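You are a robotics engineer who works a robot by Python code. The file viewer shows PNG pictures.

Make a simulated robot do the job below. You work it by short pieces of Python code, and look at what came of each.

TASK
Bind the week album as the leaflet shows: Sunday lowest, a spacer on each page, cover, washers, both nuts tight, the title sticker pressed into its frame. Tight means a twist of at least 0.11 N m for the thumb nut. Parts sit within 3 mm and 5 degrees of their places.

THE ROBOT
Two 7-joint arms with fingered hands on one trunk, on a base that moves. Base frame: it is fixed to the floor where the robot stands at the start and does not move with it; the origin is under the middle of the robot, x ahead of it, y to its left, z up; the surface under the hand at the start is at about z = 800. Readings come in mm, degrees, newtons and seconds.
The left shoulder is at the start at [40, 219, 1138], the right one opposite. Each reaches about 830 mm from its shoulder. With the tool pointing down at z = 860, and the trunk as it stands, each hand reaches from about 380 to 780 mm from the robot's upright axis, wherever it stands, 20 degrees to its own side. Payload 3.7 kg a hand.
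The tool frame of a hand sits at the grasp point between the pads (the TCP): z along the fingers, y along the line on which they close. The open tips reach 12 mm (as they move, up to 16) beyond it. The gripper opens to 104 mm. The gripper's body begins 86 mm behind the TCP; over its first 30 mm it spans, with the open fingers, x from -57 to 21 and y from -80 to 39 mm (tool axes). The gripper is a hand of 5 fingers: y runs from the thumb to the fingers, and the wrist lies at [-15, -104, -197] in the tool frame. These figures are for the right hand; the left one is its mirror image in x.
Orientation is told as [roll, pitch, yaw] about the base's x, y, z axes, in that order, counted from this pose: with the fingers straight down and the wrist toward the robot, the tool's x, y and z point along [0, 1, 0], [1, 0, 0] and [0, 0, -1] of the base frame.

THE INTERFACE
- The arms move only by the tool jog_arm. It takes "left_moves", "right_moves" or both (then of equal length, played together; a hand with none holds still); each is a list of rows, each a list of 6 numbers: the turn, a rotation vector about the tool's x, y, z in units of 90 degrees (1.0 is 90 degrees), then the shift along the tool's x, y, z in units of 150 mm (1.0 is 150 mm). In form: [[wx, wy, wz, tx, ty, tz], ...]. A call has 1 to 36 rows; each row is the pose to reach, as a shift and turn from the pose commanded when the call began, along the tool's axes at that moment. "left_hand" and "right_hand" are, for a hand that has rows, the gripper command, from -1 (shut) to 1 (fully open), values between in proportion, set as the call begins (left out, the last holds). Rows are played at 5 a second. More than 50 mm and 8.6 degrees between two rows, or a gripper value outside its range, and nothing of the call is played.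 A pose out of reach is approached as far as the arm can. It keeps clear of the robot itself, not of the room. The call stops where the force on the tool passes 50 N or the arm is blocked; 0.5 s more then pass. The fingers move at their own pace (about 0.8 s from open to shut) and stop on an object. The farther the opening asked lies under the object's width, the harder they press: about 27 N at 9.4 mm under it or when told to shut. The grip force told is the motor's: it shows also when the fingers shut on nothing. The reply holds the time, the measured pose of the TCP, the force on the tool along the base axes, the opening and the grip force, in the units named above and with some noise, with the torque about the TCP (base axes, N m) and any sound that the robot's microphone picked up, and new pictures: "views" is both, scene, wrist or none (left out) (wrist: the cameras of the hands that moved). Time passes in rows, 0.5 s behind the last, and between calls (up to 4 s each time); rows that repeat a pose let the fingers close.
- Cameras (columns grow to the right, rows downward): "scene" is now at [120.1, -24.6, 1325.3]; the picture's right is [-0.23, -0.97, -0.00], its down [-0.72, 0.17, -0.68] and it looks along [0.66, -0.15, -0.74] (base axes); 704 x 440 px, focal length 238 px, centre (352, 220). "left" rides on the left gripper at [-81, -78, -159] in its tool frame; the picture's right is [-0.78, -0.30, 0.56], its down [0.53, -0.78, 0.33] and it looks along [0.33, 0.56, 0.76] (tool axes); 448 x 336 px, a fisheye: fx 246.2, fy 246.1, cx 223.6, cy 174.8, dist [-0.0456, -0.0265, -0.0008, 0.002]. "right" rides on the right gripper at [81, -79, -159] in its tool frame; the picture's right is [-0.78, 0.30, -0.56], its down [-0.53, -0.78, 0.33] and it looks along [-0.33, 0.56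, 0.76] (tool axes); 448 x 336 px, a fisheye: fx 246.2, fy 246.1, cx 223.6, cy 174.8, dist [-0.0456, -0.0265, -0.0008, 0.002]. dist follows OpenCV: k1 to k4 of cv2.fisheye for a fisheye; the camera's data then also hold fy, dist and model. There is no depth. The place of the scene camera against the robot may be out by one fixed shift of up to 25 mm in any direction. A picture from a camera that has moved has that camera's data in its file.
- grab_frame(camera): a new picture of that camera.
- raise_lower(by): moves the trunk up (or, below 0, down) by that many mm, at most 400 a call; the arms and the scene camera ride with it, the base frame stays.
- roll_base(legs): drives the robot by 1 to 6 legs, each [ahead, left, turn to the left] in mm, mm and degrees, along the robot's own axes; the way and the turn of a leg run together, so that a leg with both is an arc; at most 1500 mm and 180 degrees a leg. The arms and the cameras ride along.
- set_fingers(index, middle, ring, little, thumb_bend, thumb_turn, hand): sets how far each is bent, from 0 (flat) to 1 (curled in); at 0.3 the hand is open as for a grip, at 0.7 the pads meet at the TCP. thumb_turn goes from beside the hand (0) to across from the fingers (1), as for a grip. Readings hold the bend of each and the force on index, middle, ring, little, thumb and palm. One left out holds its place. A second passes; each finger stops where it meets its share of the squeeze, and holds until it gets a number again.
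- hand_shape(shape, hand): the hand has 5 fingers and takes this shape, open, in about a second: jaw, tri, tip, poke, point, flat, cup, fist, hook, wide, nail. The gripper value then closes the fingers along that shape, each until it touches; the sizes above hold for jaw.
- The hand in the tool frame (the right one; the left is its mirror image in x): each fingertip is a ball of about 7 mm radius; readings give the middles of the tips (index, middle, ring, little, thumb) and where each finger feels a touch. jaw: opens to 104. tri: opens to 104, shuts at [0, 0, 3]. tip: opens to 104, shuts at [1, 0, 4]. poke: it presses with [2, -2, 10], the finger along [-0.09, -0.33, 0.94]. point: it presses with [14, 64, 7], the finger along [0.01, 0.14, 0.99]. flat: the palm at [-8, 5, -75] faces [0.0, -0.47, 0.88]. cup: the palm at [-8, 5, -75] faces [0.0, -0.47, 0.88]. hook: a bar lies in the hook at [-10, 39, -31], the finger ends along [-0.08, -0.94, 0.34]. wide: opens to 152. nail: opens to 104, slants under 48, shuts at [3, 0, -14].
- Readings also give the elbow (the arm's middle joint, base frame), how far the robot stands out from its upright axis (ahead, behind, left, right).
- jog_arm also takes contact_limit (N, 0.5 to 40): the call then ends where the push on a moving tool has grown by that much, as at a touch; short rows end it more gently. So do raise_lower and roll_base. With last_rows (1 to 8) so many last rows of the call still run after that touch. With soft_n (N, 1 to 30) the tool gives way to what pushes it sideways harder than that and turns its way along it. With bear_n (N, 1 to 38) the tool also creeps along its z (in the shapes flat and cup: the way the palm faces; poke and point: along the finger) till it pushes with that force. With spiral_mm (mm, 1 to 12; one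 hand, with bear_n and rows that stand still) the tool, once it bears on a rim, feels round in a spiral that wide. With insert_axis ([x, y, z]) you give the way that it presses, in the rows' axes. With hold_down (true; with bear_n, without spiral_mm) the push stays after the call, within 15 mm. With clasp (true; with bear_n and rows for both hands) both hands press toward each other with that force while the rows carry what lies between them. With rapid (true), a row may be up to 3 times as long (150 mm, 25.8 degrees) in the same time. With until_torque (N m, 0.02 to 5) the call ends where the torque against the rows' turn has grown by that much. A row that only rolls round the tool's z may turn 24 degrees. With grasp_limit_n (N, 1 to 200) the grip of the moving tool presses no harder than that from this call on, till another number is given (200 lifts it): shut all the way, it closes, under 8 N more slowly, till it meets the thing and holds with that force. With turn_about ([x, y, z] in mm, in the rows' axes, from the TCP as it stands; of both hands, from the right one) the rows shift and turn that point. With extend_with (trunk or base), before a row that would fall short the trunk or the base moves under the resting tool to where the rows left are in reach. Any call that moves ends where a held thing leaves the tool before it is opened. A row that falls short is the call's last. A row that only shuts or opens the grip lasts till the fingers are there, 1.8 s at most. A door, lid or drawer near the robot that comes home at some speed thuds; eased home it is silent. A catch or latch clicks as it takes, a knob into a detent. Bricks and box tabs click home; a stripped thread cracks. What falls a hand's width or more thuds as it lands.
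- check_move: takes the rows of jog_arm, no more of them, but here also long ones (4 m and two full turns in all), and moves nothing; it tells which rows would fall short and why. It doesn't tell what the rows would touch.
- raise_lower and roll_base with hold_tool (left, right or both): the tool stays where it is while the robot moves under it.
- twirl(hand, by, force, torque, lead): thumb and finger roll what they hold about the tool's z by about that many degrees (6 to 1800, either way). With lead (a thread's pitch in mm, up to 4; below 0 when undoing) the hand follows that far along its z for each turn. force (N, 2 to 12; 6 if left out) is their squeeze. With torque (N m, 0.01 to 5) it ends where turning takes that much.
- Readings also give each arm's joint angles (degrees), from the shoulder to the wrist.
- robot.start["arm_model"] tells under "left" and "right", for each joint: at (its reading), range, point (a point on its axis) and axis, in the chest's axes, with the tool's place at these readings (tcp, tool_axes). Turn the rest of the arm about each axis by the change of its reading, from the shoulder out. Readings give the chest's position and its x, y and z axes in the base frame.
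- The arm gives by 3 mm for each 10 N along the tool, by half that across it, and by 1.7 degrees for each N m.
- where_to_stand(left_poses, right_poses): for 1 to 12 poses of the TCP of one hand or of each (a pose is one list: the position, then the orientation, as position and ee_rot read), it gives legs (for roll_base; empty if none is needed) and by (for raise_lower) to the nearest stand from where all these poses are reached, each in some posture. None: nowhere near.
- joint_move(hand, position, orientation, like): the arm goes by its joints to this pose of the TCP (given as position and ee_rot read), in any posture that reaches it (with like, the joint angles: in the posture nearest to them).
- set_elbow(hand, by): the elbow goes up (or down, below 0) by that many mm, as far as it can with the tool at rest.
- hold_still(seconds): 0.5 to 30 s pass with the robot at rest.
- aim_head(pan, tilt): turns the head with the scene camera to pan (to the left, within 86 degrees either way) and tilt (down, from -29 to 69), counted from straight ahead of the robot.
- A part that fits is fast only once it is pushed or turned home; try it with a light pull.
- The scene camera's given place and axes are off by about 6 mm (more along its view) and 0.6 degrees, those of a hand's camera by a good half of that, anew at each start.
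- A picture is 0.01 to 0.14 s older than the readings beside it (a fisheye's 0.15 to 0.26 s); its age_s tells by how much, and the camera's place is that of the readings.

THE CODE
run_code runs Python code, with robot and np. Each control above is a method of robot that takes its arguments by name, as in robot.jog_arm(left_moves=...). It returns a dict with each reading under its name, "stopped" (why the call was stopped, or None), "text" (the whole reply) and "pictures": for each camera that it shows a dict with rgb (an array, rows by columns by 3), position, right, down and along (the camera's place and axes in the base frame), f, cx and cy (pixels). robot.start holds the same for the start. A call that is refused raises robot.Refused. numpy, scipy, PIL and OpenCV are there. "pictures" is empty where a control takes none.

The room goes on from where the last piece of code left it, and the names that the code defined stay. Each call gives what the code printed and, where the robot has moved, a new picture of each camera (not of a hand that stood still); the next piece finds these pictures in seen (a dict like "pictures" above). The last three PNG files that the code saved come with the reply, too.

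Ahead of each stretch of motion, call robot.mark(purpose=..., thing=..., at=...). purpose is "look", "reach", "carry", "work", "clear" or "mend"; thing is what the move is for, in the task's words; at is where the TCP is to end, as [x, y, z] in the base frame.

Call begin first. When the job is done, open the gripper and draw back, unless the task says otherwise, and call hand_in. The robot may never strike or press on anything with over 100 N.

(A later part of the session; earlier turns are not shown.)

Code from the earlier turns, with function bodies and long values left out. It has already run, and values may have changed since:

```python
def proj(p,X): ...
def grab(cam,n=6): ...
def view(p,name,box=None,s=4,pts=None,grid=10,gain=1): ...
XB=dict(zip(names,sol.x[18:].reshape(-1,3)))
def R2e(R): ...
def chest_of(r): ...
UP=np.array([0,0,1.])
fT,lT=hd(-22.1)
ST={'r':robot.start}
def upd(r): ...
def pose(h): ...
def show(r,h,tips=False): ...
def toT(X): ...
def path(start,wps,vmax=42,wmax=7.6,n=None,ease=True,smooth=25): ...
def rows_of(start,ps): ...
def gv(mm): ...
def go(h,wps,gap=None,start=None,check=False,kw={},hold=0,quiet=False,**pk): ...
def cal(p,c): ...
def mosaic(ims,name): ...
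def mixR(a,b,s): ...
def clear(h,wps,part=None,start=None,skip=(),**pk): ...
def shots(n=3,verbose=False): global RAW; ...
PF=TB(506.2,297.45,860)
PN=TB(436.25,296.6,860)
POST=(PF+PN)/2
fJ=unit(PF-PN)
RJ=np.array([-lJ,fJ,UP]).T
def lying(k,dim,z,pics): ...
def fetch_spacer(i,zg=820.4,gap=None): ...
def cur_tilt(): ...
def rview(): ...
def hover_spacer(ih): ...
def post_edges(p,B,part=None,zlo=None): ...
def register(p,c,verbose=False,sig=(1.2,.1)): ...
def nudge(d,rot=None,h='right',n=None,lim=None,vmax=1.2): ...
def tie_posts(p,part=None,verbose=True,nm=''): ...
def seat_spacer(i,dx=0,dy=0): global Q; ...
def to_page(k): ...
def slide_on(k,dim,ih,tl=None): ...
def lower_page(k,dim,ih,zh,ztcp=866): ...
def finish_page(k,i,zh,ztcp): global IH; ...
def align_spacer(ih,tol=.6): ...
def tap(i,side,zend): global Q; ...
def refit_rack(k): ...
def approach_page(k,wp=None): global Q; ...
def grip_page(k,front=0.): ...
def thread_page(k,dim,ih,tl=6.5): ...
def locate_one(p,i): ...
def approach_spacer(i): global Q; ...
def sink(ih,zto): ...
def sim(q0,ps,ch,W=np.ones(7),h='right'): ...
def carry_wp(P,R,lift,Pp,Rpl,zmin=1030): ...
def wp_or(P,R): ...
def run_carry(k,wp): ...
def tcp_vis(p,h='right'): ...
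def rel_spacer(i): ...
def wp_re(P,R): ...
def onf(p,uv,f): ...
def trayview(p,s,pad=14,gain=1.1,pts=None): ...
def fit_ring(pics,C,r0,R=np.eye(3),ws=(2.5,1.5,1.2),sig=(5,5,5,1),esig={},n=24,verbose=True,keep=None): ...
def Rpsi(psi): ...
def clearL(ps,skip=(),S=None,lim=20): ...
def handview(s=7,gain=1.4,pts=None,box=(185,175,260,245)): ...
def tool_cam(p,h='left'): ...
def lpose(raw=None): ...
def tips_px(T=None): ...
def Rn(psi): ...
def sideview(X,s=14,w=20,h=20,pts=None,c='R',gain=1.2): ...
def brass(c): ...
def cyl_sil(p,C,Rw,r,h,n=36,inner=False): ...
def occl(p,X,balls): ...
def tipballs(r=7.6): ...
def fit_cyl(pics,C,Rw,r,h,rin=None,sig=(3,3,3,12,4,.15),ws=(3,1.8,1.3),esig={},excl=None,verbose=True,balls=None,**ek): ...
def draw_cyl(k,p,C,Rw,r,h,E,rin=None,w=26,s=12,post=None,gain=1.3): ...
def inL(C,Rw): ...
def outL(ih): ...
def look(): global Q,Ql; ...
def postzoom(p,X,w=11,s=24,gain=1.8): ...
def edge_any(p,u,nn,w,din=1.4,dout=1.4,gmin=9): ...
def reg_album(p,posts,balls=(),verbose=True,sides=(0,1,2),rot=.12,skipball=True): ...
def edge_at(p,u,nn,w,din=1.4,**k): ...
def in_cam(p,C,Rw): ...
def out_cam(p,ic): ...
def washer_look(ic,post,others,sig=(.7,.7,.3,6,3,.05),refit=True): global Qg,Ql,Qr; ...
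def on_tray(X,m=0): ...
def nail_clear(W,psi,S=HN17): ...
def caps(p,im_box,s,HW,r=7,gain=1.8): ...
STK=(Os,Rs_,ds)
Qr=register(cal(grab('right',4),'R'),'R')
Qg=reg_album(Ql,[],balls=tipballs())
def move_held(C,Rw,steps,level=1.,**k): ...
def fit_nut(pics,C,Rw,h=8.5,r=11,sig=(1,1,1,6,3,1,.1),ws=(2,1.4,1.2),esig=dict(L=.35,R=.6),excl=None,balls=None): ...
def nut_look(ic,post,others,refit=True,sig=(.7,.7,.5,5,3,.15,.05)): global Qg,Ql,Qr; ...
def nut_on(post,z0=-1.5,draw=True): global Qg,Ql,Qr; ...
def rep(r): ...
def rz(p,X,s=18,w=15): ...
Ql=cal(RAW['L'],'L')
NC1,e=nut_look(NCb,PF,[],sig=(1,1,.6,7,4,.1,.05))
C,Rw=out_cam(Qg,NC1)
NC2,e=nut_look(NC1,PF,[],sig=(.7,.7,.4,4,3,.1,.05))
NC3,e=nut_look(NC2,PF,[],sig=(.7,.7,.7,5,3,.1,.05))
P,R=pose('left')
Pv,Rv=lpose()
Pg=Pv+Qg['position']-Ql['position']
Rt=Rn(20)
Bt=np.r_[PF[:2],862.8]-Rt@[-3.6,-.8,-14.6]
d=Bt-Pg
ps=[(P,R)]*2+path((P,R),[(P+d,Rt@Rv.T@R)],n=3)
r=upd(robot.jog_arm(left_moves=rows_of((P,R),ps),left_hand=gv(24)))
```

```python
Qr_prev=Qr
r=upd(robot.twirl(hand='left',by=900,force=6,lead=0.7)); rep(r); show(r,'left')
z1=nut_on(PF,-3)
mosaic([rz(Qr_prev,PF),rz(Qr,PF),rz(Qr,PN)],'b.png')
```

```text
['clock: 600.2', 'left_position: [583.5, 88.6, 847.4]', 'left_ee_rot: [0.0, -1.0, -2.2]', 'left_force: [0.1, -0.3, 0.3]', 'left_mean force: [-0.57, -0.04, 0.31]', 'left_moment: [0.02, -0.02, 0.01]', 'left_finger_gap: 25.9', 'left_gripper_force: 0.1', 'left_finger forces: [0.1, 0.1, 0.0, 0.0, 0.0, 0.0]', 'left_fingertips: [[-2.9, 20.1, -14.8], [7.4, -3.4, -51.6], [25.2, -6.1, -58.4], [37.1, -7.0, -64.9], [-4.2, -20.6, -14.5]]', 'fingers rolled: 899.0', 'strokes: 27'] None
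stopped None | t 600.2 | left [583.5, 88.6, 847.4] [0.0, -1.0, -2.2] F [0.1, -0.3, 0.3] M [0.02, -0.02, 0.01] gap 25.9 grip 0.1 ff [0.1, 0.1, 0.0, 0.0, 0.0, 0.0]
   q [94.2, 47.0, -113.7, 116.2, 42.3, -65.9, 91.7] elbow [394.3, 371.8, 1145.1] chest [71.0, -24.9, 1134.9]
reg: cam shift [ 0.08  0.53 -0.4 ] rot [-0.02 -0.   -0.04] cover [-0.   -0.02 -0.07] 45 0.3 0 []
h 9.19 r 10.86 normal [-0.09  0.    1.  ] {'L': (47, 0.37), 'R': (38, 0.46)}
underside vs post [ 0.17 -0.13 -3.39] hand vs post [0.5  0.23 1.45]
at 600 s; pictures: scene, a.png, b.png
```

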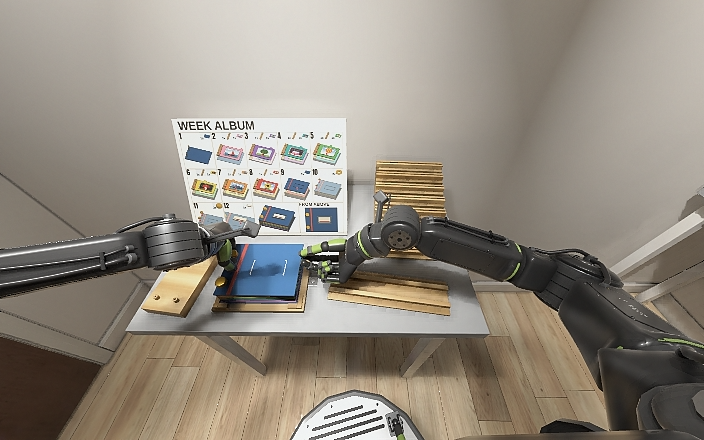

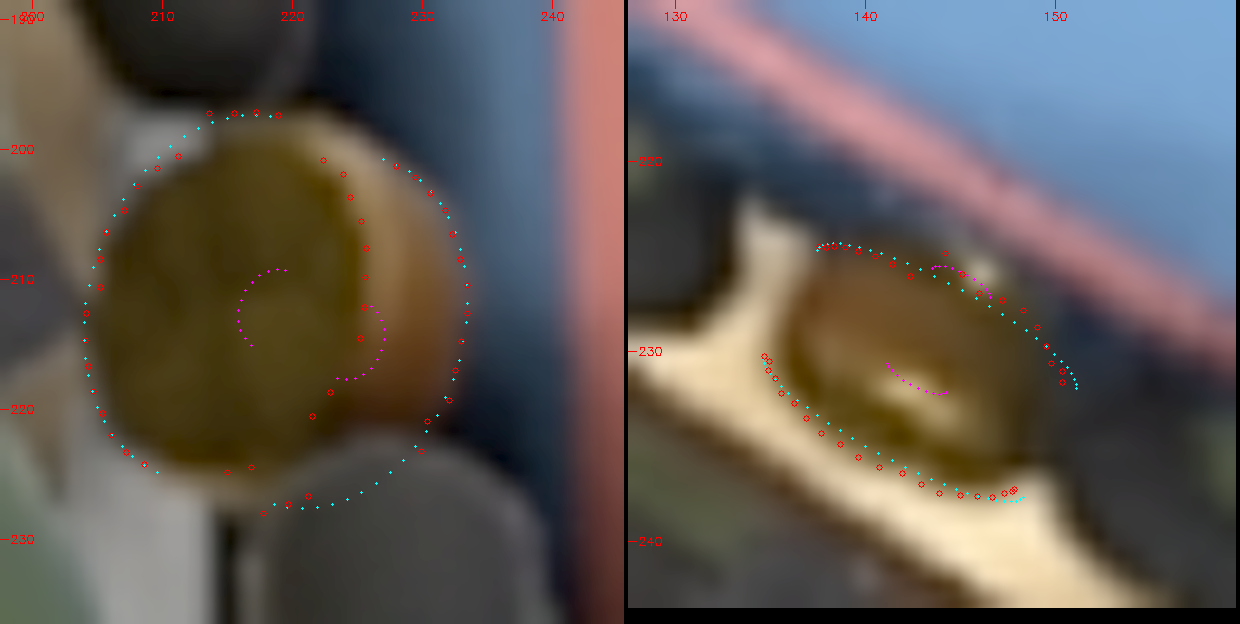

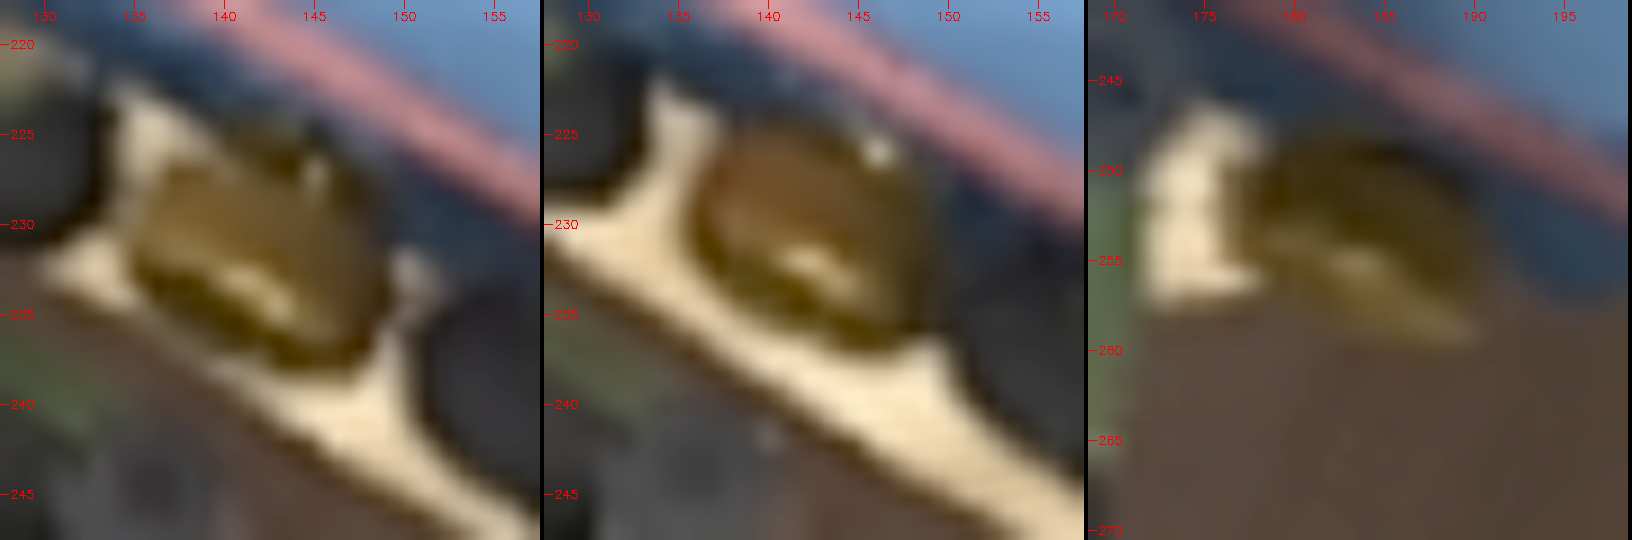

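```python
print(ST['r'].get('clock'))
Qr_prev=Qr
r=upd(robot.twirl(hand='left',by=400,force=6,lead=0.1)); rep(r); show(r,'left')
z1=nut_on(PF,-3.6)
```

```text
600.2
['clock: 645.7', 'left_position: [582.1, 81.7, 844.2]', 'left_ee_rot: [-0.3, -1.1, 11.8]', 'left_force: [1.1, 0.9, 4.5]', 'left_mean force: [0.8, -1.02, 3.65]', 'left_moment: [-0.03, 0.02, 0.01]', 'left_finger_gap: 23.7', 'left_gripper_force: 0.0', 'left_finger forces: [1.1, 0.1, 0.0, 0.1, 3.3, 0.1]', 'left_fingertips: [[-2.8, 19.3, -14.6], [8.9, -2.1, -59.5], [25.6, -3.9, -64.4], [37.0, -5.8, -70.6], [-3.7, -16.6, -14.6]]', 'left_touch: [[-5.3, 14.5, -7.6], -, -, -, [0.1, -18.8, -8.0]]', 'fingers rolled: 400.0', 'strokes: 11'] None
stopped None | t 645.7 | left [582.1, 81.7, 844.2] [-0.3, -1.1, 11.8] F [1.1, 0.9, 4.5] M [-0.03, 0.02, 0.01] gap 23.7 grip 0.0 ff [1.1, 0.1, 0.0, 0.1, 3.3, 0.1]
   q [78.4, 44.1, -94.4, 114.9, 38.8, -84.8, 96.5] elbow [401.6, 358.1, 1085.6] chest [68.5, -25.9, 1134.9]
reg: cam shift [-1.72  0.79  0.36] rot [-0.06 -0.05 -0.09] cover [ 0.07 -0.03 -0.21] 33 0.34 0 []
h 9.19 r 10.87 normal [-0.11 -0.02  0.99] {'L': (44, 0.44), 'R': (35, 0.41)}
underside vs post [-0.12  0.04 -3.41] hand vs post [ 6.27  2.32 -0.02]
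at 646 s; pictures: scene, left, a.png
```

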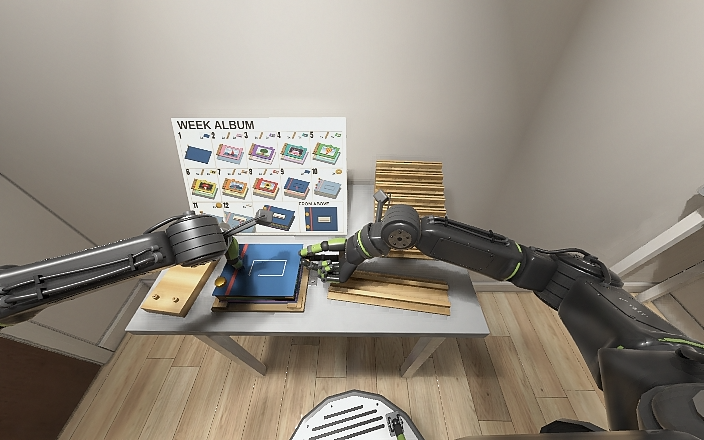

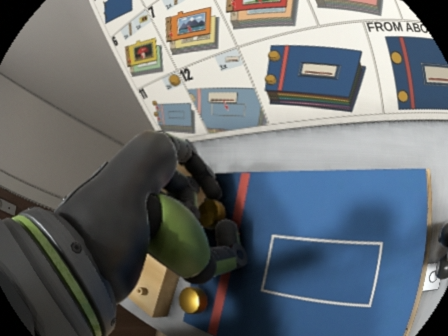

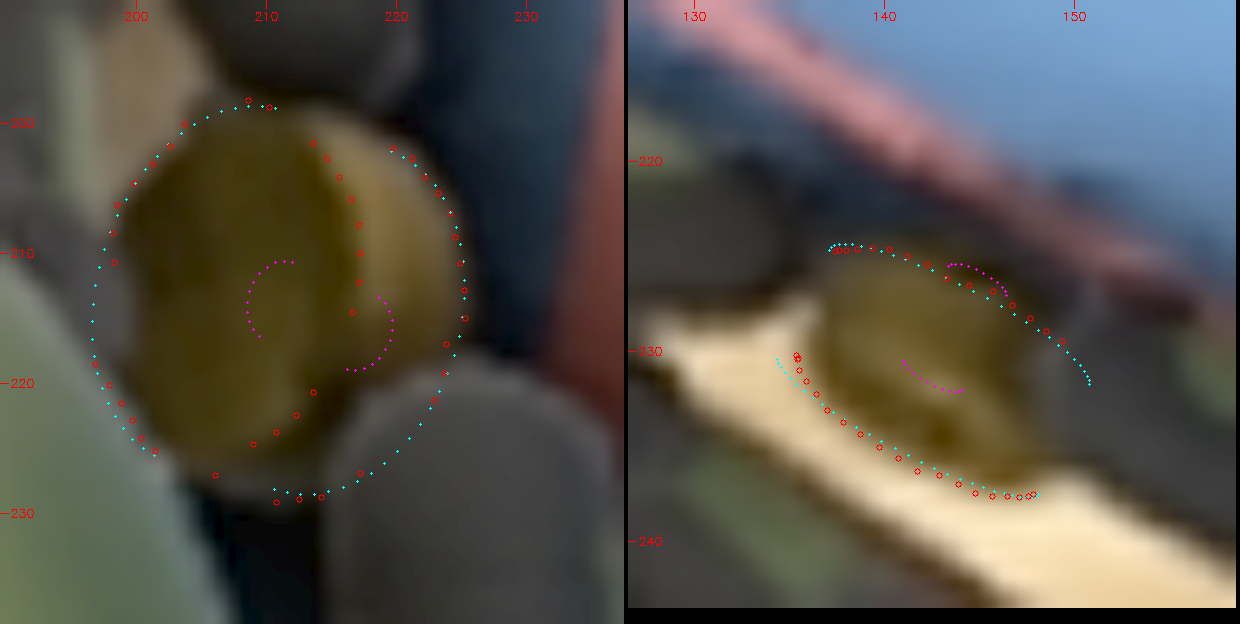

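```python
P,R=pose('left'); Pv,Rv=lpose(); Pg=Pv+Qg['position']-Ql['position']; off=P-Pg; print('reading minus true',RJ.T@off)
Rt=Rpsi(40); B=np.r_[PF[:2],882]-Rt@[0,1.1,0]
robot.mark(purpose='reach',thing='second thumb nut',at=[float(x) for x in B-UP*16])
r=go('left',[(P+UP*16,R),(B,Rt)],vmax=16,smooth=6)
r=upd(robot.hand_shape(shape='tri',hand='left')); show(r,'left',True)
r=go('left',[(pose('left')[0]-UP*7,pose('left')[1])],gap=34,n=4,ease=False); print(r['left_fingertips'])
RAW['L']=grab('left',8); Ql=cal(RAW['L'],'L'); Qr=register(cal(grab('right',6),'R'),'R'); Qg=reg_album(Ql,[]); Pv,Rv=lpose(); Pg=Pv+Qg['position']-Ql['position']
T=np.array(r['left_fingertips'])[[0,1,4]]; print('post axis in tool',Rv.T@(PF-Pg))
u=proj(Qr,PF+UP*8)[0]
mosaic([view(Qg,None,(185,165,275,255),7,grid=10,gain=1.6,pts=proj(Qg,np.r_[T@Rv.T+Pg,[PF+UP*5.7]])),view(Qr,None,(u[0]-26,u[1]-18,u[0]+26,u[1]+30),13,grid=10,gain=1.5,pts=proj(Qr,T@Rv.T+Pg))],'a.png')
```

```text
reading minus true [-0.31  0.86 -1.17]
stopped None | t 647.0 | left [578.7, 85.0, 882.5] [0.2, 0.0, 17.7] F [0.2, 0.0, 0.4] M [0.0, 0.03, -0.02] gap 24.3 grip 0.1 ff [0.0, 0.0, 0.1, 0.1, 0.1, 0.1]
   q [81.7, 43.1, -90.6, 115.8, 45.2, -93.0, 98.7] elbow [403.9, 351.5, 1098.1] chest [69.0, -25.9, 1134.9]
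stopped None | t 647.9 | left [578.7, 85.0, 882.3] [0.2, 0.0, 17.7] F [-0.4, 0.4, 0.1] M [0.01, -0.01, 0.03] gap 93.9 grip 0.1 ff [0.1, 0.0, 0.0, 0.1, 0.0, 0.0]
   q [81.7, 43.1, -90.6, 115.7, 45.2, -93.0, 98.7] elbow [403.9, 351.5, 1098.1] chest [69.0, -25.9, 1134.9]
   tips [[-8.4, 56.5, 3.0], [9.3, 55.3, 4.2], [24.5, -7.2, -56.1], [36.3, -8.7, -61.7], [-0.9, -58.1, 2.5]] bend [0.32, 0.33, 0.95, 0.96, 0.36, 0.98]
stopped None | t 649.2 | left [579.7, 84.9, 874.5] [0.2, 0.0, 17.7] F [-0.5, 0.2, -1.5] M [-0.02, 0.0, -0.02] gap 35.2 grip 0.0 ff [0.0, 0.0, 0.0, 0.0, 0.0, 0.1]
   q [80.8, 43.2, -91.0, 115.4, 44.2, -92.3, 98.8] elbow [407.0, 351.5, 1095.3] chest [69.0, -25.9, 1134.9]
[[-9.0, 22.3, 3.8], [9.0, 24.8, 3.1], [24.5, -7.2, -56.1], [35.6, -8.4, -62.1], [0.0, -25.5, 2.6]]
reg: cam shift [-0.36  1.01  1.08] rot [-0.07 -0.03 -0.12] cover [ 0.01 -0.04 -0.24] 33 0.39 0 []
post axis in tool [-0.52  1.51 15.48]
at 649 s; pictures: scene, left, a.png
```

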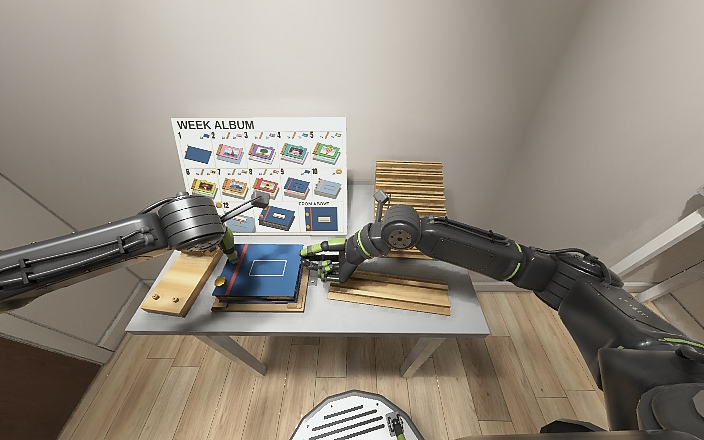

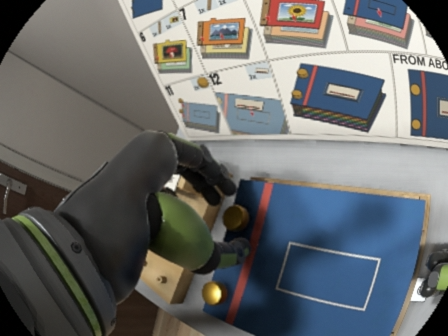

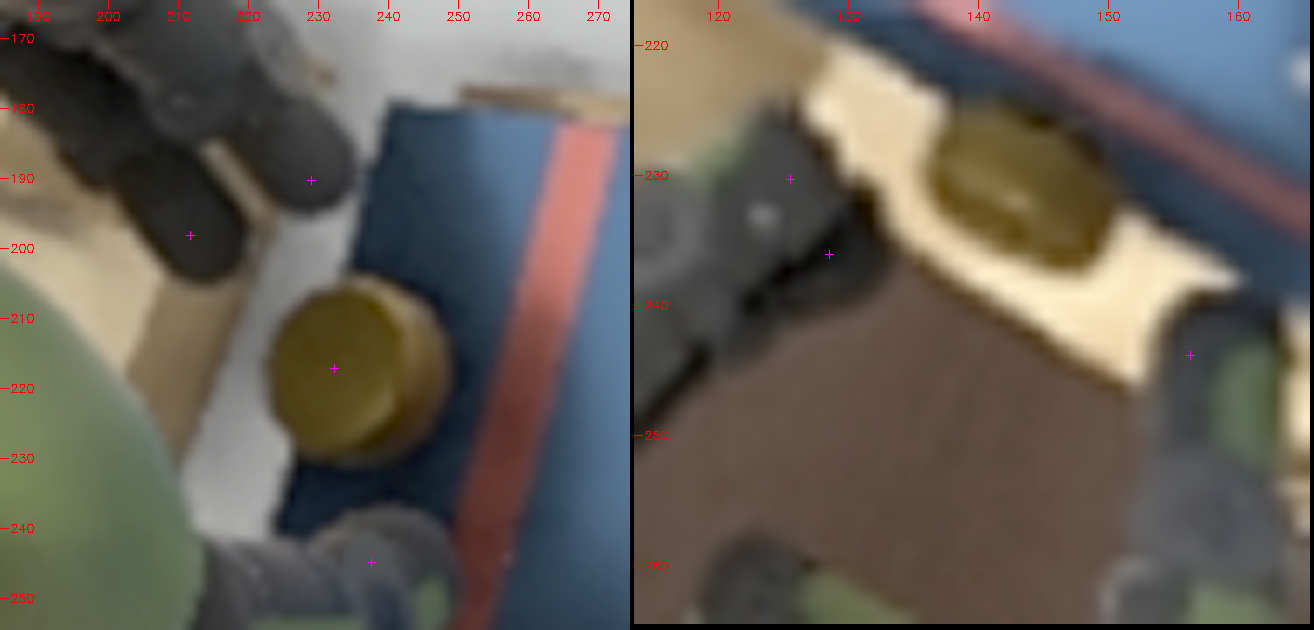

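```python
P,R=pose('left')
r=go('left',[(P-UP*10,R)],vmax=3.6,kw=dict(contact_limit=3)); print(r.get('left_touch'))
robot.mark(purpose='work',thing='second thumb nut',at=[float(x) for x in pose('left')[0]])
r=upd(robot.jog_arm(left_moves=[[0.]*6]*3,left_hand=-1,grasp_limit_n=20)); show(r,'left',True); print(r.get('left_touch'),r.get('left_mean force'))
RAW['L']=grab('left',6); Ql=cal(RAW['L'],'L'); Qr=register(cal(grab('right',6),'R'),'R'); La=Ql
mosaic([view(Ql,None,(185,165,275,255),7,grid=10,gain=1.7),rz(Qr,PF,s=14,w=22)],'a.png')
```

```text
stopped None | t 650.5 | left [579.4, 85.1, 864.1] [0.2, 0.0, 17.7] F [0.3, 0.3, -0.4] M [-0.01, 0.02, 0.0] gap 34.4 grip 0.0 ff [0.1, 0.0, 0.1, 0.0, 0.1, 0.0]
   q [79.7, 42.9, -91.5, 115.0, 42.9, -91.6, 99.3] elbow [406.3, 350.8, 1089.8] chest [69.0, -25.9, 1134.9]
None
stopped None | t 652.0 | left [580.6, 84.8, 864.8] [0.2, -0.1, 17.7] F [2.2, -0.6, -0.1] M [-0.04, -0.11, 0.0] gap 15.8 grip 20.7 ff [12.7, 9.1, 0.0, 0.1, 17.3, 0.0]
   q [79.7, 42.9, -91.5, 114.9, 42.8, -91.6, 99.3] elbow [405.8, 351.6, 1090.0] chest [70.8, -25.5, 1133.1]
   tips [[-7.5, 14.0, 3.6], [10.0, 15.0, 3.2], [25.4, -6.5, -58.3], [35.7, -8.4, -65.4], [-1.1, -13.7, 2.2]] bend [0.65, 0.64, 0.97, 0.98, 0.64, 1.0]
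[[-7.0, 11.6, 5.4], [8.4, 10.8, 2.3], None, None, [0.2, -9.0, 1.6]] [1.03, 0.05, 0.26]
at 652 s; pictures: scene, left, a.png
```

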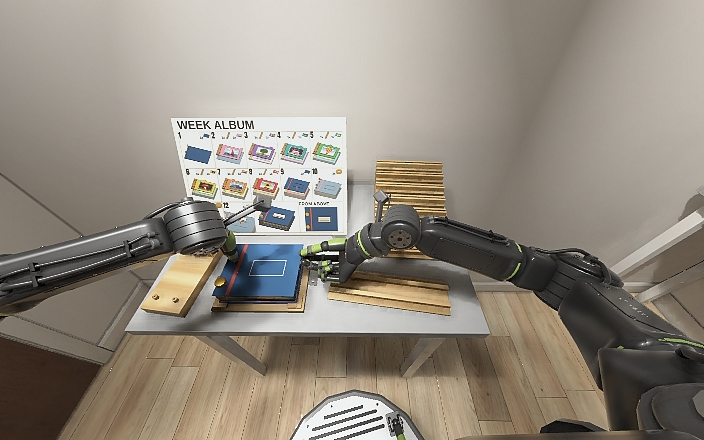

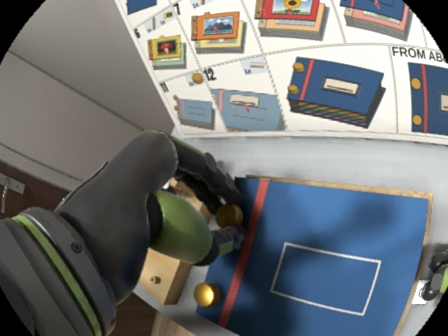

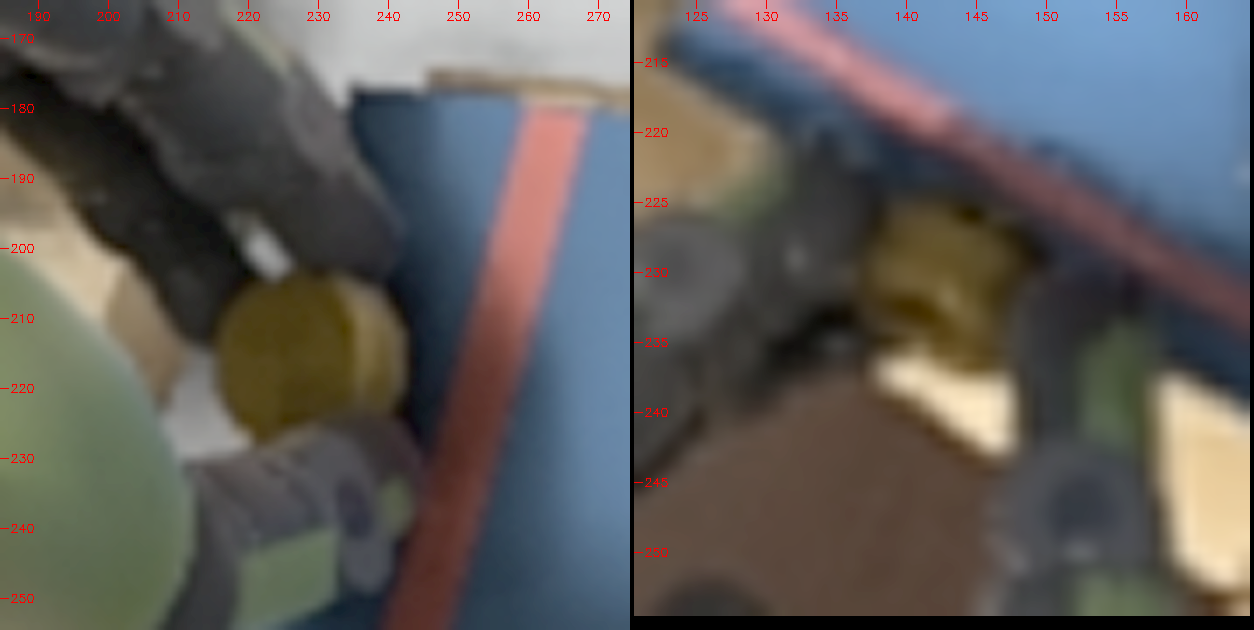

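```python
def tighten(deg,tq,step=3.,about=(.2,1.8,0)):
    n=int(deg/step); y0=R2e(pose('left')[1])[2]
    r=upd(robot.jog_arm(left_moves=[[0,0,step*(i+1)/90,0,0,0] for i in range(n)],until_torque=tq,turn_about=[float(x) for x in about])); show(r,'left',True); print(r.get('left_touch'),'turned',y0-r['left_ee_rot'][2]); return r
r=tighten(75,.16)
RAW['L']=grab('left',6); Ql=cal(RAW['L'],'L'); Qr=register(cal(grab('right',6),'R'),'R')
mosaic([view(Ql,None,(185,165,275,255),7,grid=10,gain=1.7),rz(Qr,PF,s=14,w=22)],'a.png')
```

```text
stopped stopped in row 10 (left hand): the torque grew by the amount asked; the commanded pose is now the measured one | t 655.3 | left [579.8, 85.3, 865.1] [-0.3, -0.2, -7.6] F [1.3, 0.5, 0.1] M [-0.04, -0.04, 0.12] gap 13.8 grip 19.7 ff [14.1, 13.8, 0.0, 0.0, 17.5, 0.0]
   q [81.0, 51.4, -93.0, 117.4, 44.2, -71.3, 75.6] elbow [380.3, 389.6, 1095.4] chest [70.1, -24.1, 1131.8]
   tips [[-9.3, 13.7, 3.5], [9.4, 14.2, 3.0], [24.9, -3.9, -66.1], [37.0, -6.4, -70.0], [-0.3, -14.0, 1.7]] bend [0.65, 0.65, 1.0, 1.0, 0.64, 1.0]
[[-5.8, 12.3, 7.2], [6.6, 11.3, 1.7], None, None, [-0.1, -9.3, 0.7]] turned 25.299999999999997
at 655 s; pictures: scene, left, a.png
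```

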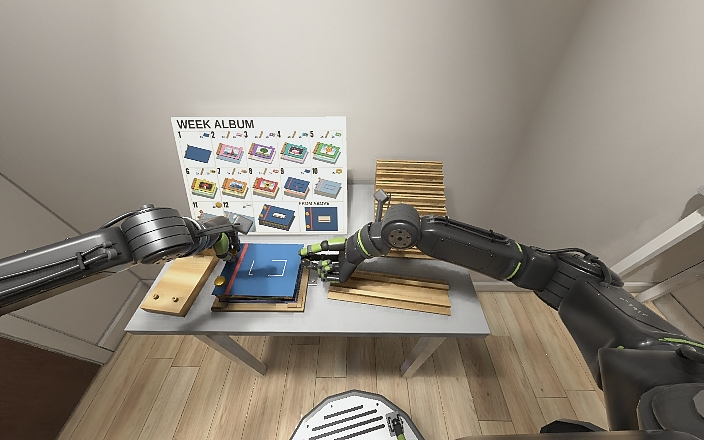

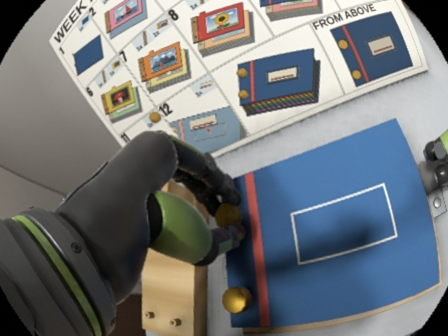

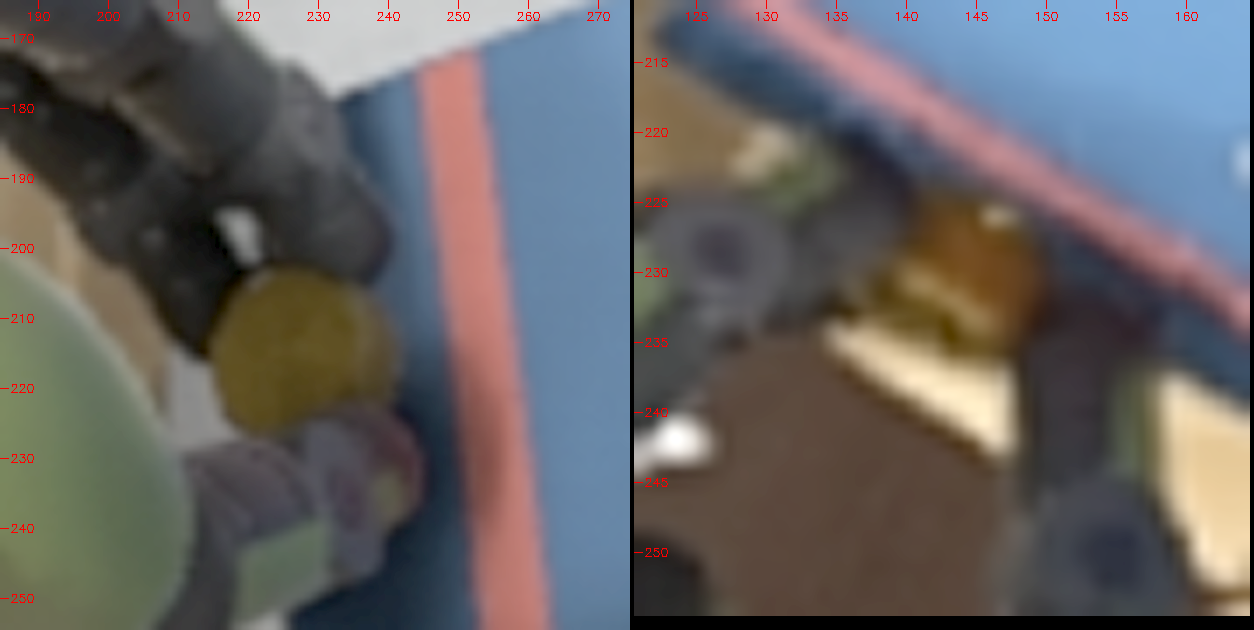

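```python
r=tighten(24,.06,step=2.)
print([l for l in r['text'].split('\n') if 'sound' in l or 'heard' in l or 'micro' in l])
```

```text
stopped stopped in row 4 (left hand): the torque grew by the amount asked; the commanded pose is now the measured one | t 656.5 | left [579.9, 85.5, 864.9] [-0.4, -0.5, -12.5] F [0.7, 0.1, 0.6] M [-0.04, -0.03, 0.17] gap 13.8 grip 20.4 ff [14.2, 13.7, 0.1, 0.1, 19.7, 0.0]
   q [80.8, 53.0, -92.9, 117.3, 45.2, -66.9, 70.1] elbow [373.8, 395.6, 1098.3] chest [69.9, -24.0, 1131.8]
   tips [[-9.3, 13.7, 3.5], [9.4, 14.2, 3.0], [24.9, -3.9, -66.1], [37.0, -6.4, -70.0], [-0.3, -14.0, 1.7]] bend [0.65, 0.65, 1.0, 1.0, 0.64, 1.0]
[[-6.4, 11.5, 5.9], [7.2, 11.3, 1.6], None, None, [0.6, -9.9, 3.1]] turned 4.899999999999999
[]
at 656 s; pictures: scene, left
```

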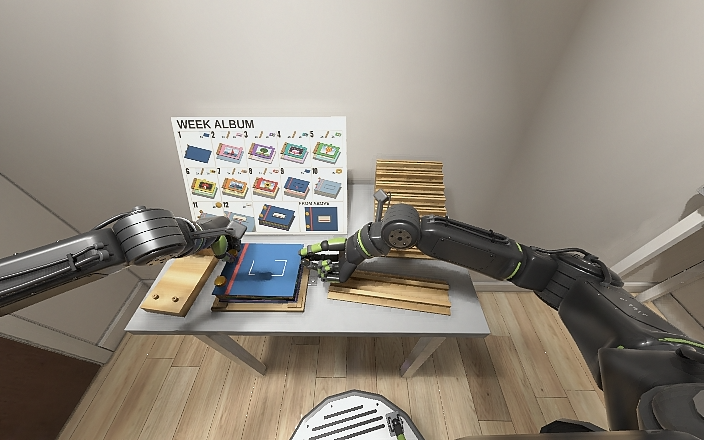

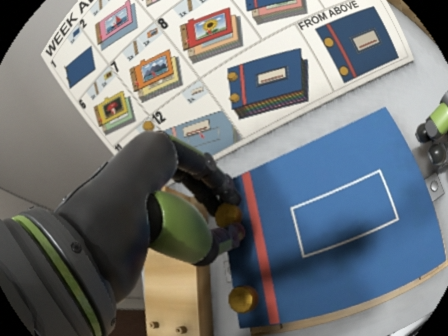

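```python
P,R=pose('left'); Rt=Rpsi(40); B=np.r_[PN[:2],875]-Rt@[0,1.5,0]
robot.mark(purpose='reach',thing='first thumb nut',at=[float(x) for x in B-UP*10])
ps=[(P,R)]*2+path((P,R),[(P+UP*18,R),(B+UP*8,Rt),(B,Rt)],vmax=18,smooth=6)
r=upd(robot.jog_arm(left_moves=rows_of((P,R),ps),left_hand=gv(34))); show(r,'left',True)
RAW['L']=grab('left',8); Ql=cal(RAW['L'],'L'); Qr=register(cal(grab('right',6),'R'),'R'); Qg=reg_album(Ql,[]); Pv,Rv=lpose(); Pg=Pv+Qg['position']-Ql['position']
T=np.array(r['left_fingertips'])[[0,1,4]]; w=Rv.T@(PN-Pg); print('post axis in tool',w)
u=proj(Qr,PN+UP*8)[0]
mosaic([view(Qg,None,(185,165,275,255),7,grid=10,gain=1.6,pts=proj(Qg,np.r_[T@Rv.T+Pg,[PN+UP*5.7]])),view(Qr,None,(u[0]-26,u[1]-18,u[0]+26,u[1]+30),13,grid=10,gain=1.5,pts=proj(Qr,T@Rv.T+Pg))],'a.png')
```

```text
stopped None | t 659.5 | left [514.9, 111.5, 874.0] [0.1, -0.1, 17.6] F [0.3, -0.7, 0.0] M [-0.02, -0.02, 0.02] gap 33.1 grip 0.1 ff [0.0, 0.0, 0.0, 0.0, 0.1, 0.0]
   q [79.8, 50.3, -91.9, 130.7, 43.0, -97.4, 105.2] elbow [382.9, 383.3, 1092.4] chest [69.4, -25.1, 1131.1]
   tips [[-8.2, 24.1, 3.8], [8.3, 24.3, 4.5], [24.9, -8.0, -54.4], [36.4, -7.4, -61.5], [0.3, -24.6, 3.3]] bend [0.57, 0.57, 0.95, 0.96, 0.57, 1.0]
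reg: cam shift [0.52 0.69 2.08] rot [-0.13 -0.02 -0.21] cover [-0.02 -0.03 -0.4 ] 52 0.66 0 []
post axis in tool [ 0.12  1.28 16.43]
at 660 s; pictures: scene, left, a.png
```

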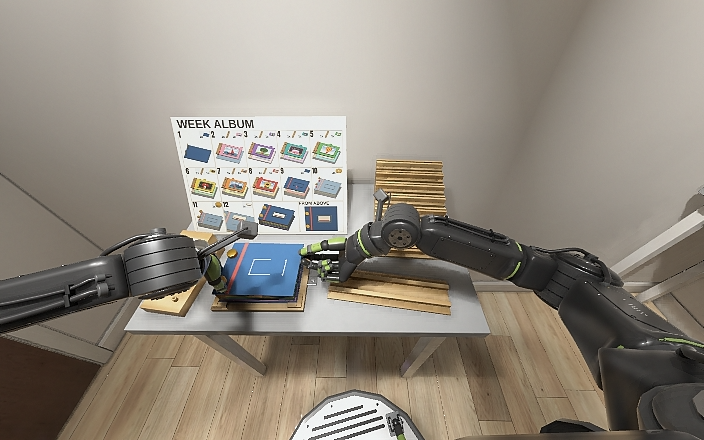

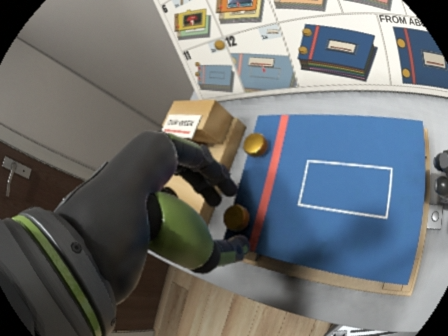

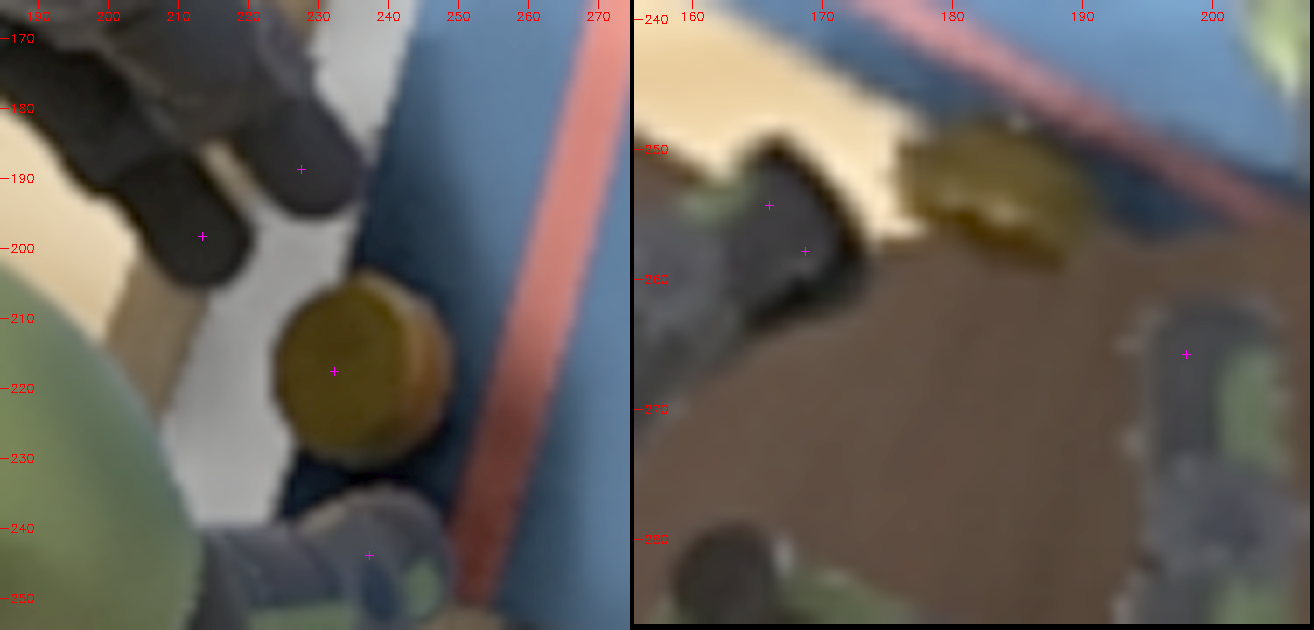

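```python
P,R=pose('left')
r=go('left',[(P-UP*10.2,R)],vmax=3.6,kw=dict(contact_limit=3)); print(r.get('left_touch'))
robot.mark(purpose='work',thing='first thumb nut',at=[float(x) for x in pose('left')[0]])
r=upd(robot.jog_arm(left_moves=[[0.]*6]*3,left_hand=-1,grasp_limit_n=20)); show(r,'left',True); print(r.get('left_touch'),r.get('left_mean force'))
ff=r['left_finger forces']
if min(ff[0],ff[1],ff[4])>5 and abs(r['left_moment'][2])<.05:
    r=tighten(81,.185)
    print([l for l in r['text'].split('\n') if not l.startswith(('left_','right_'))])
RAW['L']=grab('left',6); Ql=cal(RAW['L'],'L'); Qr=register(cal(grab('right',6),'R'),'R')
mosaic([view(Ql,None,(185,165,275,255),7,grid=10,gain=1.7),rz(Qr,PN,s=14,w=22)],'a.png')
```

```text
stopped None | t 660.7 | left [513.8, 111.9, 865.3] [0.0, 0.0, 17.5] F [0.6, 0.5, -0.4] M [-0.01, -0.01, -0.02] gap 33.1 grip 0.1 ff [0.0, 0.0, 0.1, 0.0, 0.0, 0.0]
   q [78.6, 50.3, -92.6, 130.3, 41.3, -96.6, 105.4] elbow [383.6, 386.2, 1089.2] chest [69.3, -25.0, 1131.1]
None
stopped None | t 662.7 | left [514.3, 111.8, 864.9] [0.0, -0.1, 17.5] F [3.6, -0.1, 0.3] M [-0.01, -0.03, 0.01] gap 14.5 grip 20.0 ff [9.3, 13.1, 0.0, 0.0, 19.1, 0.0]
   q [78.5, 50.3, -92.7, 130.3, 41.2, -96.7, 105.5] elbow [383.1, 386.5, 1087.9] chest [69.8, -24.9, 1131.1]
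   tips [[-9.3, 13.5, 3.8], [8.1, 14.5, 3.6], [25.0, -6.7, -63.6], [36.5, -6.8, -68.8], [-1.5, -13.6, 2.6]] bend [0.65, 0.64, 1.0, 1.0, 0.65, 1.0]
[[-7.0, 10.3, 2.6], [7.1, 11.3, 3.1], None, None, [-0.1, -10.6, 2.7]] [1.34, 0.44, -0.06]
stopped stopped in row 11 (left hand): the torque grew by the amount asked; the commanded pose is now the measured one | t 666.9 | left [514.3, 112.2, 863.0] [0.1, 0.0, -9.1] F [0.7, 2.9, -0.1] M [0.05, -0.04, 0.1] gap 14.0 grip 19.6 ff [8.7, 17.6, 0.0, 0.0, 21.8, 0.0]
   q [80.1, 60.6, -94.7, 132.1, 40.6, -73.7, 78.8] elbow [344.5, 424.1, 1101.1] chest [70.0, -23.8, 1131.2]
   tips [[-10.1, 14.6, 3.5], [8.8, 13.1, 4.0], [25.6, -4.3, -66.5], [37.1, -6.0, -70.7], [0.1, -13.7, 1.8]] bend [0.65, 0.66, 1.0, 1.0, 0.64, 1.0]
[[-6.3, 12.5, 2.6], [6.8, 10.7, 3.8], None, None, [-0.5, -9.6, 2.3]] turned 26.6
['clock: 666.9', "left joints allow a turn about the tool's z of: [230.0, -100.0]", 'trunk travel left (down, up): [-368.0, 103.0]', 'robot x, y, heading: [63.7, -26.7, -8.3]', 'stands out: [476.0, 363.0, 550.0, 485.0]', 'chest position: [70.0, -23.8, 1131.2]', 'chest axes: [[0.9899, -0.142, -0.0016], [0.142, 0.9899, -0.0008], [0.0017, 0.0006, 1.0]]', 'head pan, tilt: [-13.1, 47.2]', 'stopped in row 11 (left hand): the torque grew by the amount asked; the commanded pose is now the measured one']
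at 667 s; pictures: scene, left, a.png
```

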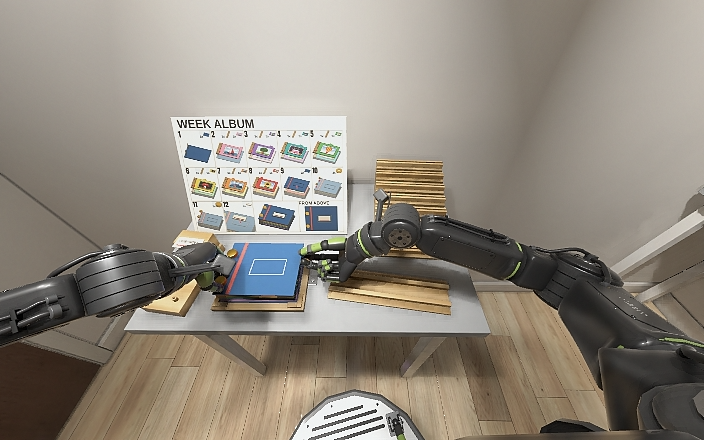

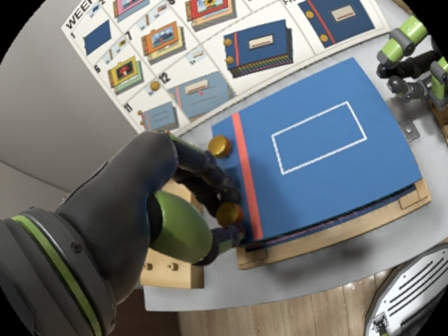

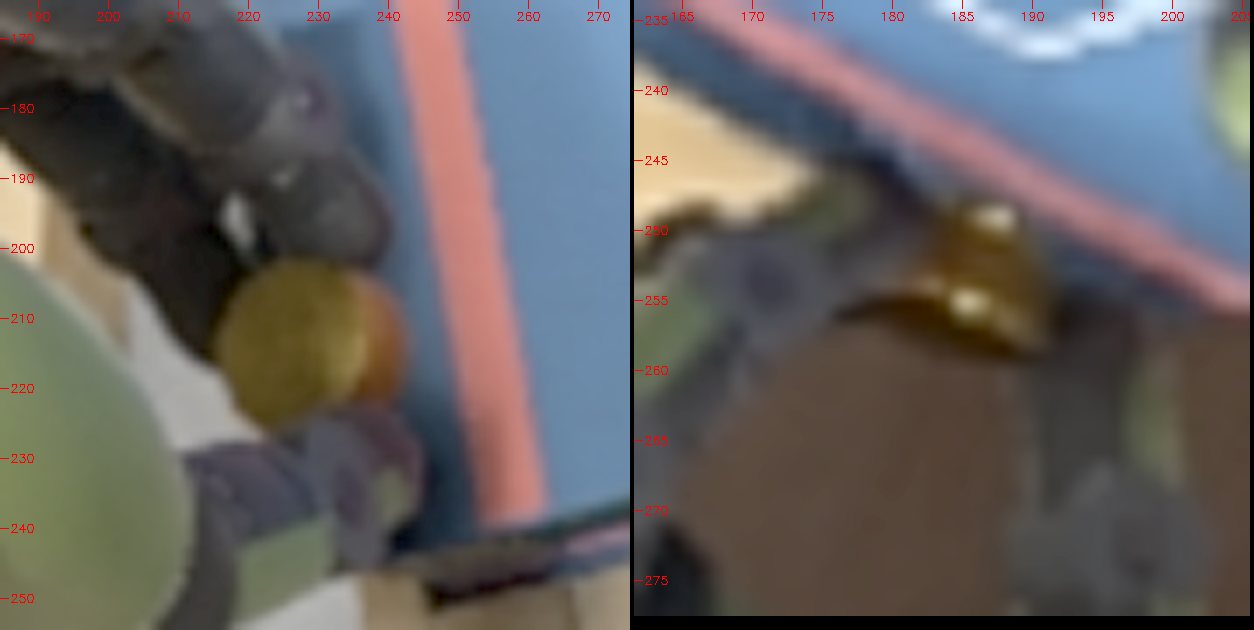

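```python
r=tighten(24,.075,step=2.)
print([l for l in r['text'].split('\n') if not l.startswith(('left_','right_'))][-3:])
```

```text
stopped stopped in row 4 (left hand): the torque grew by the amount asked; the commanded pose is now the measured one | t 668.3 | left [514.2, 114.3, 863.8] [0.2, -0.2, -14.9] F [0.7, 2.0, 0.1] M [-0.05, -0.04, 0.15] gap 13.9 grip 19.9 ff [11.3, 15.9, 0.0, 0.1, 22.1, 0.1]
   q [80.1, 62.7, -94.8, 131.7, 41.9, -68.6, 72.3] elbow [335.7, 434.5, 1103.7] chest [70.0, -23.8, 1131.1]
   tips [[-9.9, 14.3, 3.2], [9.2, 12.1, 3.6], [25.6, -4.3, -66.5], [37.1, -6.0, -70.7], [-0.1, -13.4, 2.4]] bend [0.64, 0.66, 1.0, 1.0, 0.64, 1.0]
[[-7.1, 12.5, 3.6], [6.6, 8.6, 3.3], None, None, [-0.5, -9.2, 2.5]] turned 5.800000000000001
['chest axes: [[0.9898, -0.1421, -0.0015], [0.1421, 0.9898, -0.0008], [0.0016, 0.0005, 1.0]]', 'head pan, tilt: [-13.1, 47.2]', 'stopped in row 4 (left hand): the torque grew by the amount asked; the commanded pose is now the measured one']
at 668 s; pictures: scene, left
```

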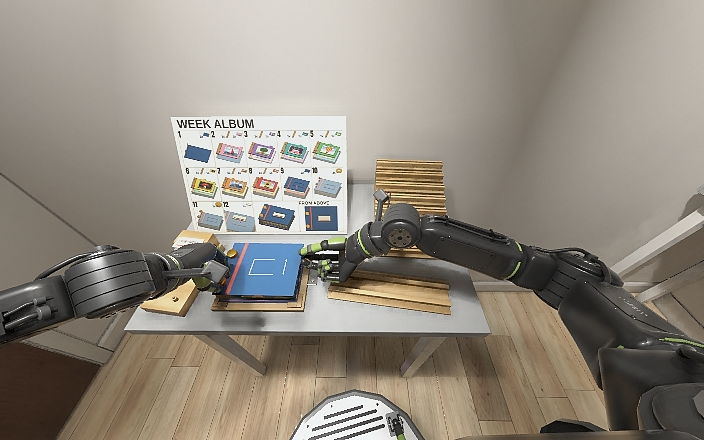

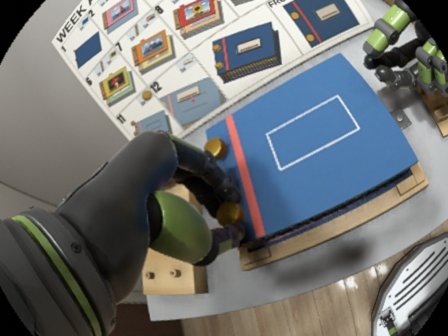

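```python
Os,Rs_,ds=STK; hd=np.degrees(np.arctan2(Rs_[:,1]@lT,Rs_[:,1]@fT)); print('sticker',toT(Os),hd,'jig heading',np.degrees(np.arctan2(fJ@lT,fJ@fT)))
for k in ('bNR','bNL','bFR'): print(k,Rs_.T@(XB[k]-Os))
Rs1=Rpsi(hd-90); Gs=Os+Rs_@[0,-10.5,0]; Gs[2]=870+3.5
P,R=pose('left'); A=Gs+UP*30
wl=[(P+UP*22,R),((P+A)/2*[1,1,0]+[0,0,908],mixR(R,Rs1,.55)),(A,Rs1)]
Pr,Rr=pose('right'); wr=[(Pr-lT*40+UP*15,Rr),(Pr-lT*85+UP*70-fT*10,Rr)]
ch=chest_of(ST['r']); o=sim(ST['r']['left_joint angles'],path((P,R),wl)+path(wl[-1],[(POST+RJ@[88,-4,20],Rpsi(-90))]),ch,h='left'); n1=len(path((P,R),wl))
print(o[n1-1][0].round(),toT(o[n1-1][1]).round(),o[-1][0].round(),toT(o[-1][1]).round())
clear('right',wr); go('left',wl,check=True); go('right',wr,check=True)
```

```text
sticker [529.11 405.93 870.77] -6.885523476624651 jig heading 0.6961975084692725
bNR [39.63 -1.81 -5.06]
bNL [-38.82  -3.39  -3.03]
bFR [39.51 36.52 -4.32]
[ 85.  41. -86.  53. 123. -94. -99.] [ 255.  476. 1110.] [ 82.  43. -89.  96. 115. -64. -59.] [ 245.  483. 1099.]
5 rows; clearance (mm,row,point): {'sprack': (20.8, 0, 6)}
16 every row is in reach
left fingertips at the last pose, as now bent (base frame): [[618.0, 172.0, 901.0], [636.0, 165.0, 900.0], [659.0, 171.0, 970.0], [669.0, 167.0, 975.0], [640.0, 191.0, 902.0]]
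5 every row is in reach
right fingertips at the last pose, as now bent (base frame): [[468.0, -143.0, 940.0], [451.0, -137.0, 940.0], [414.0, -185.0, 961.0], [401.0, -186.0, 963.0], [460.0, -139.0, 962.0]]
at 668 s; pictures: scene
```

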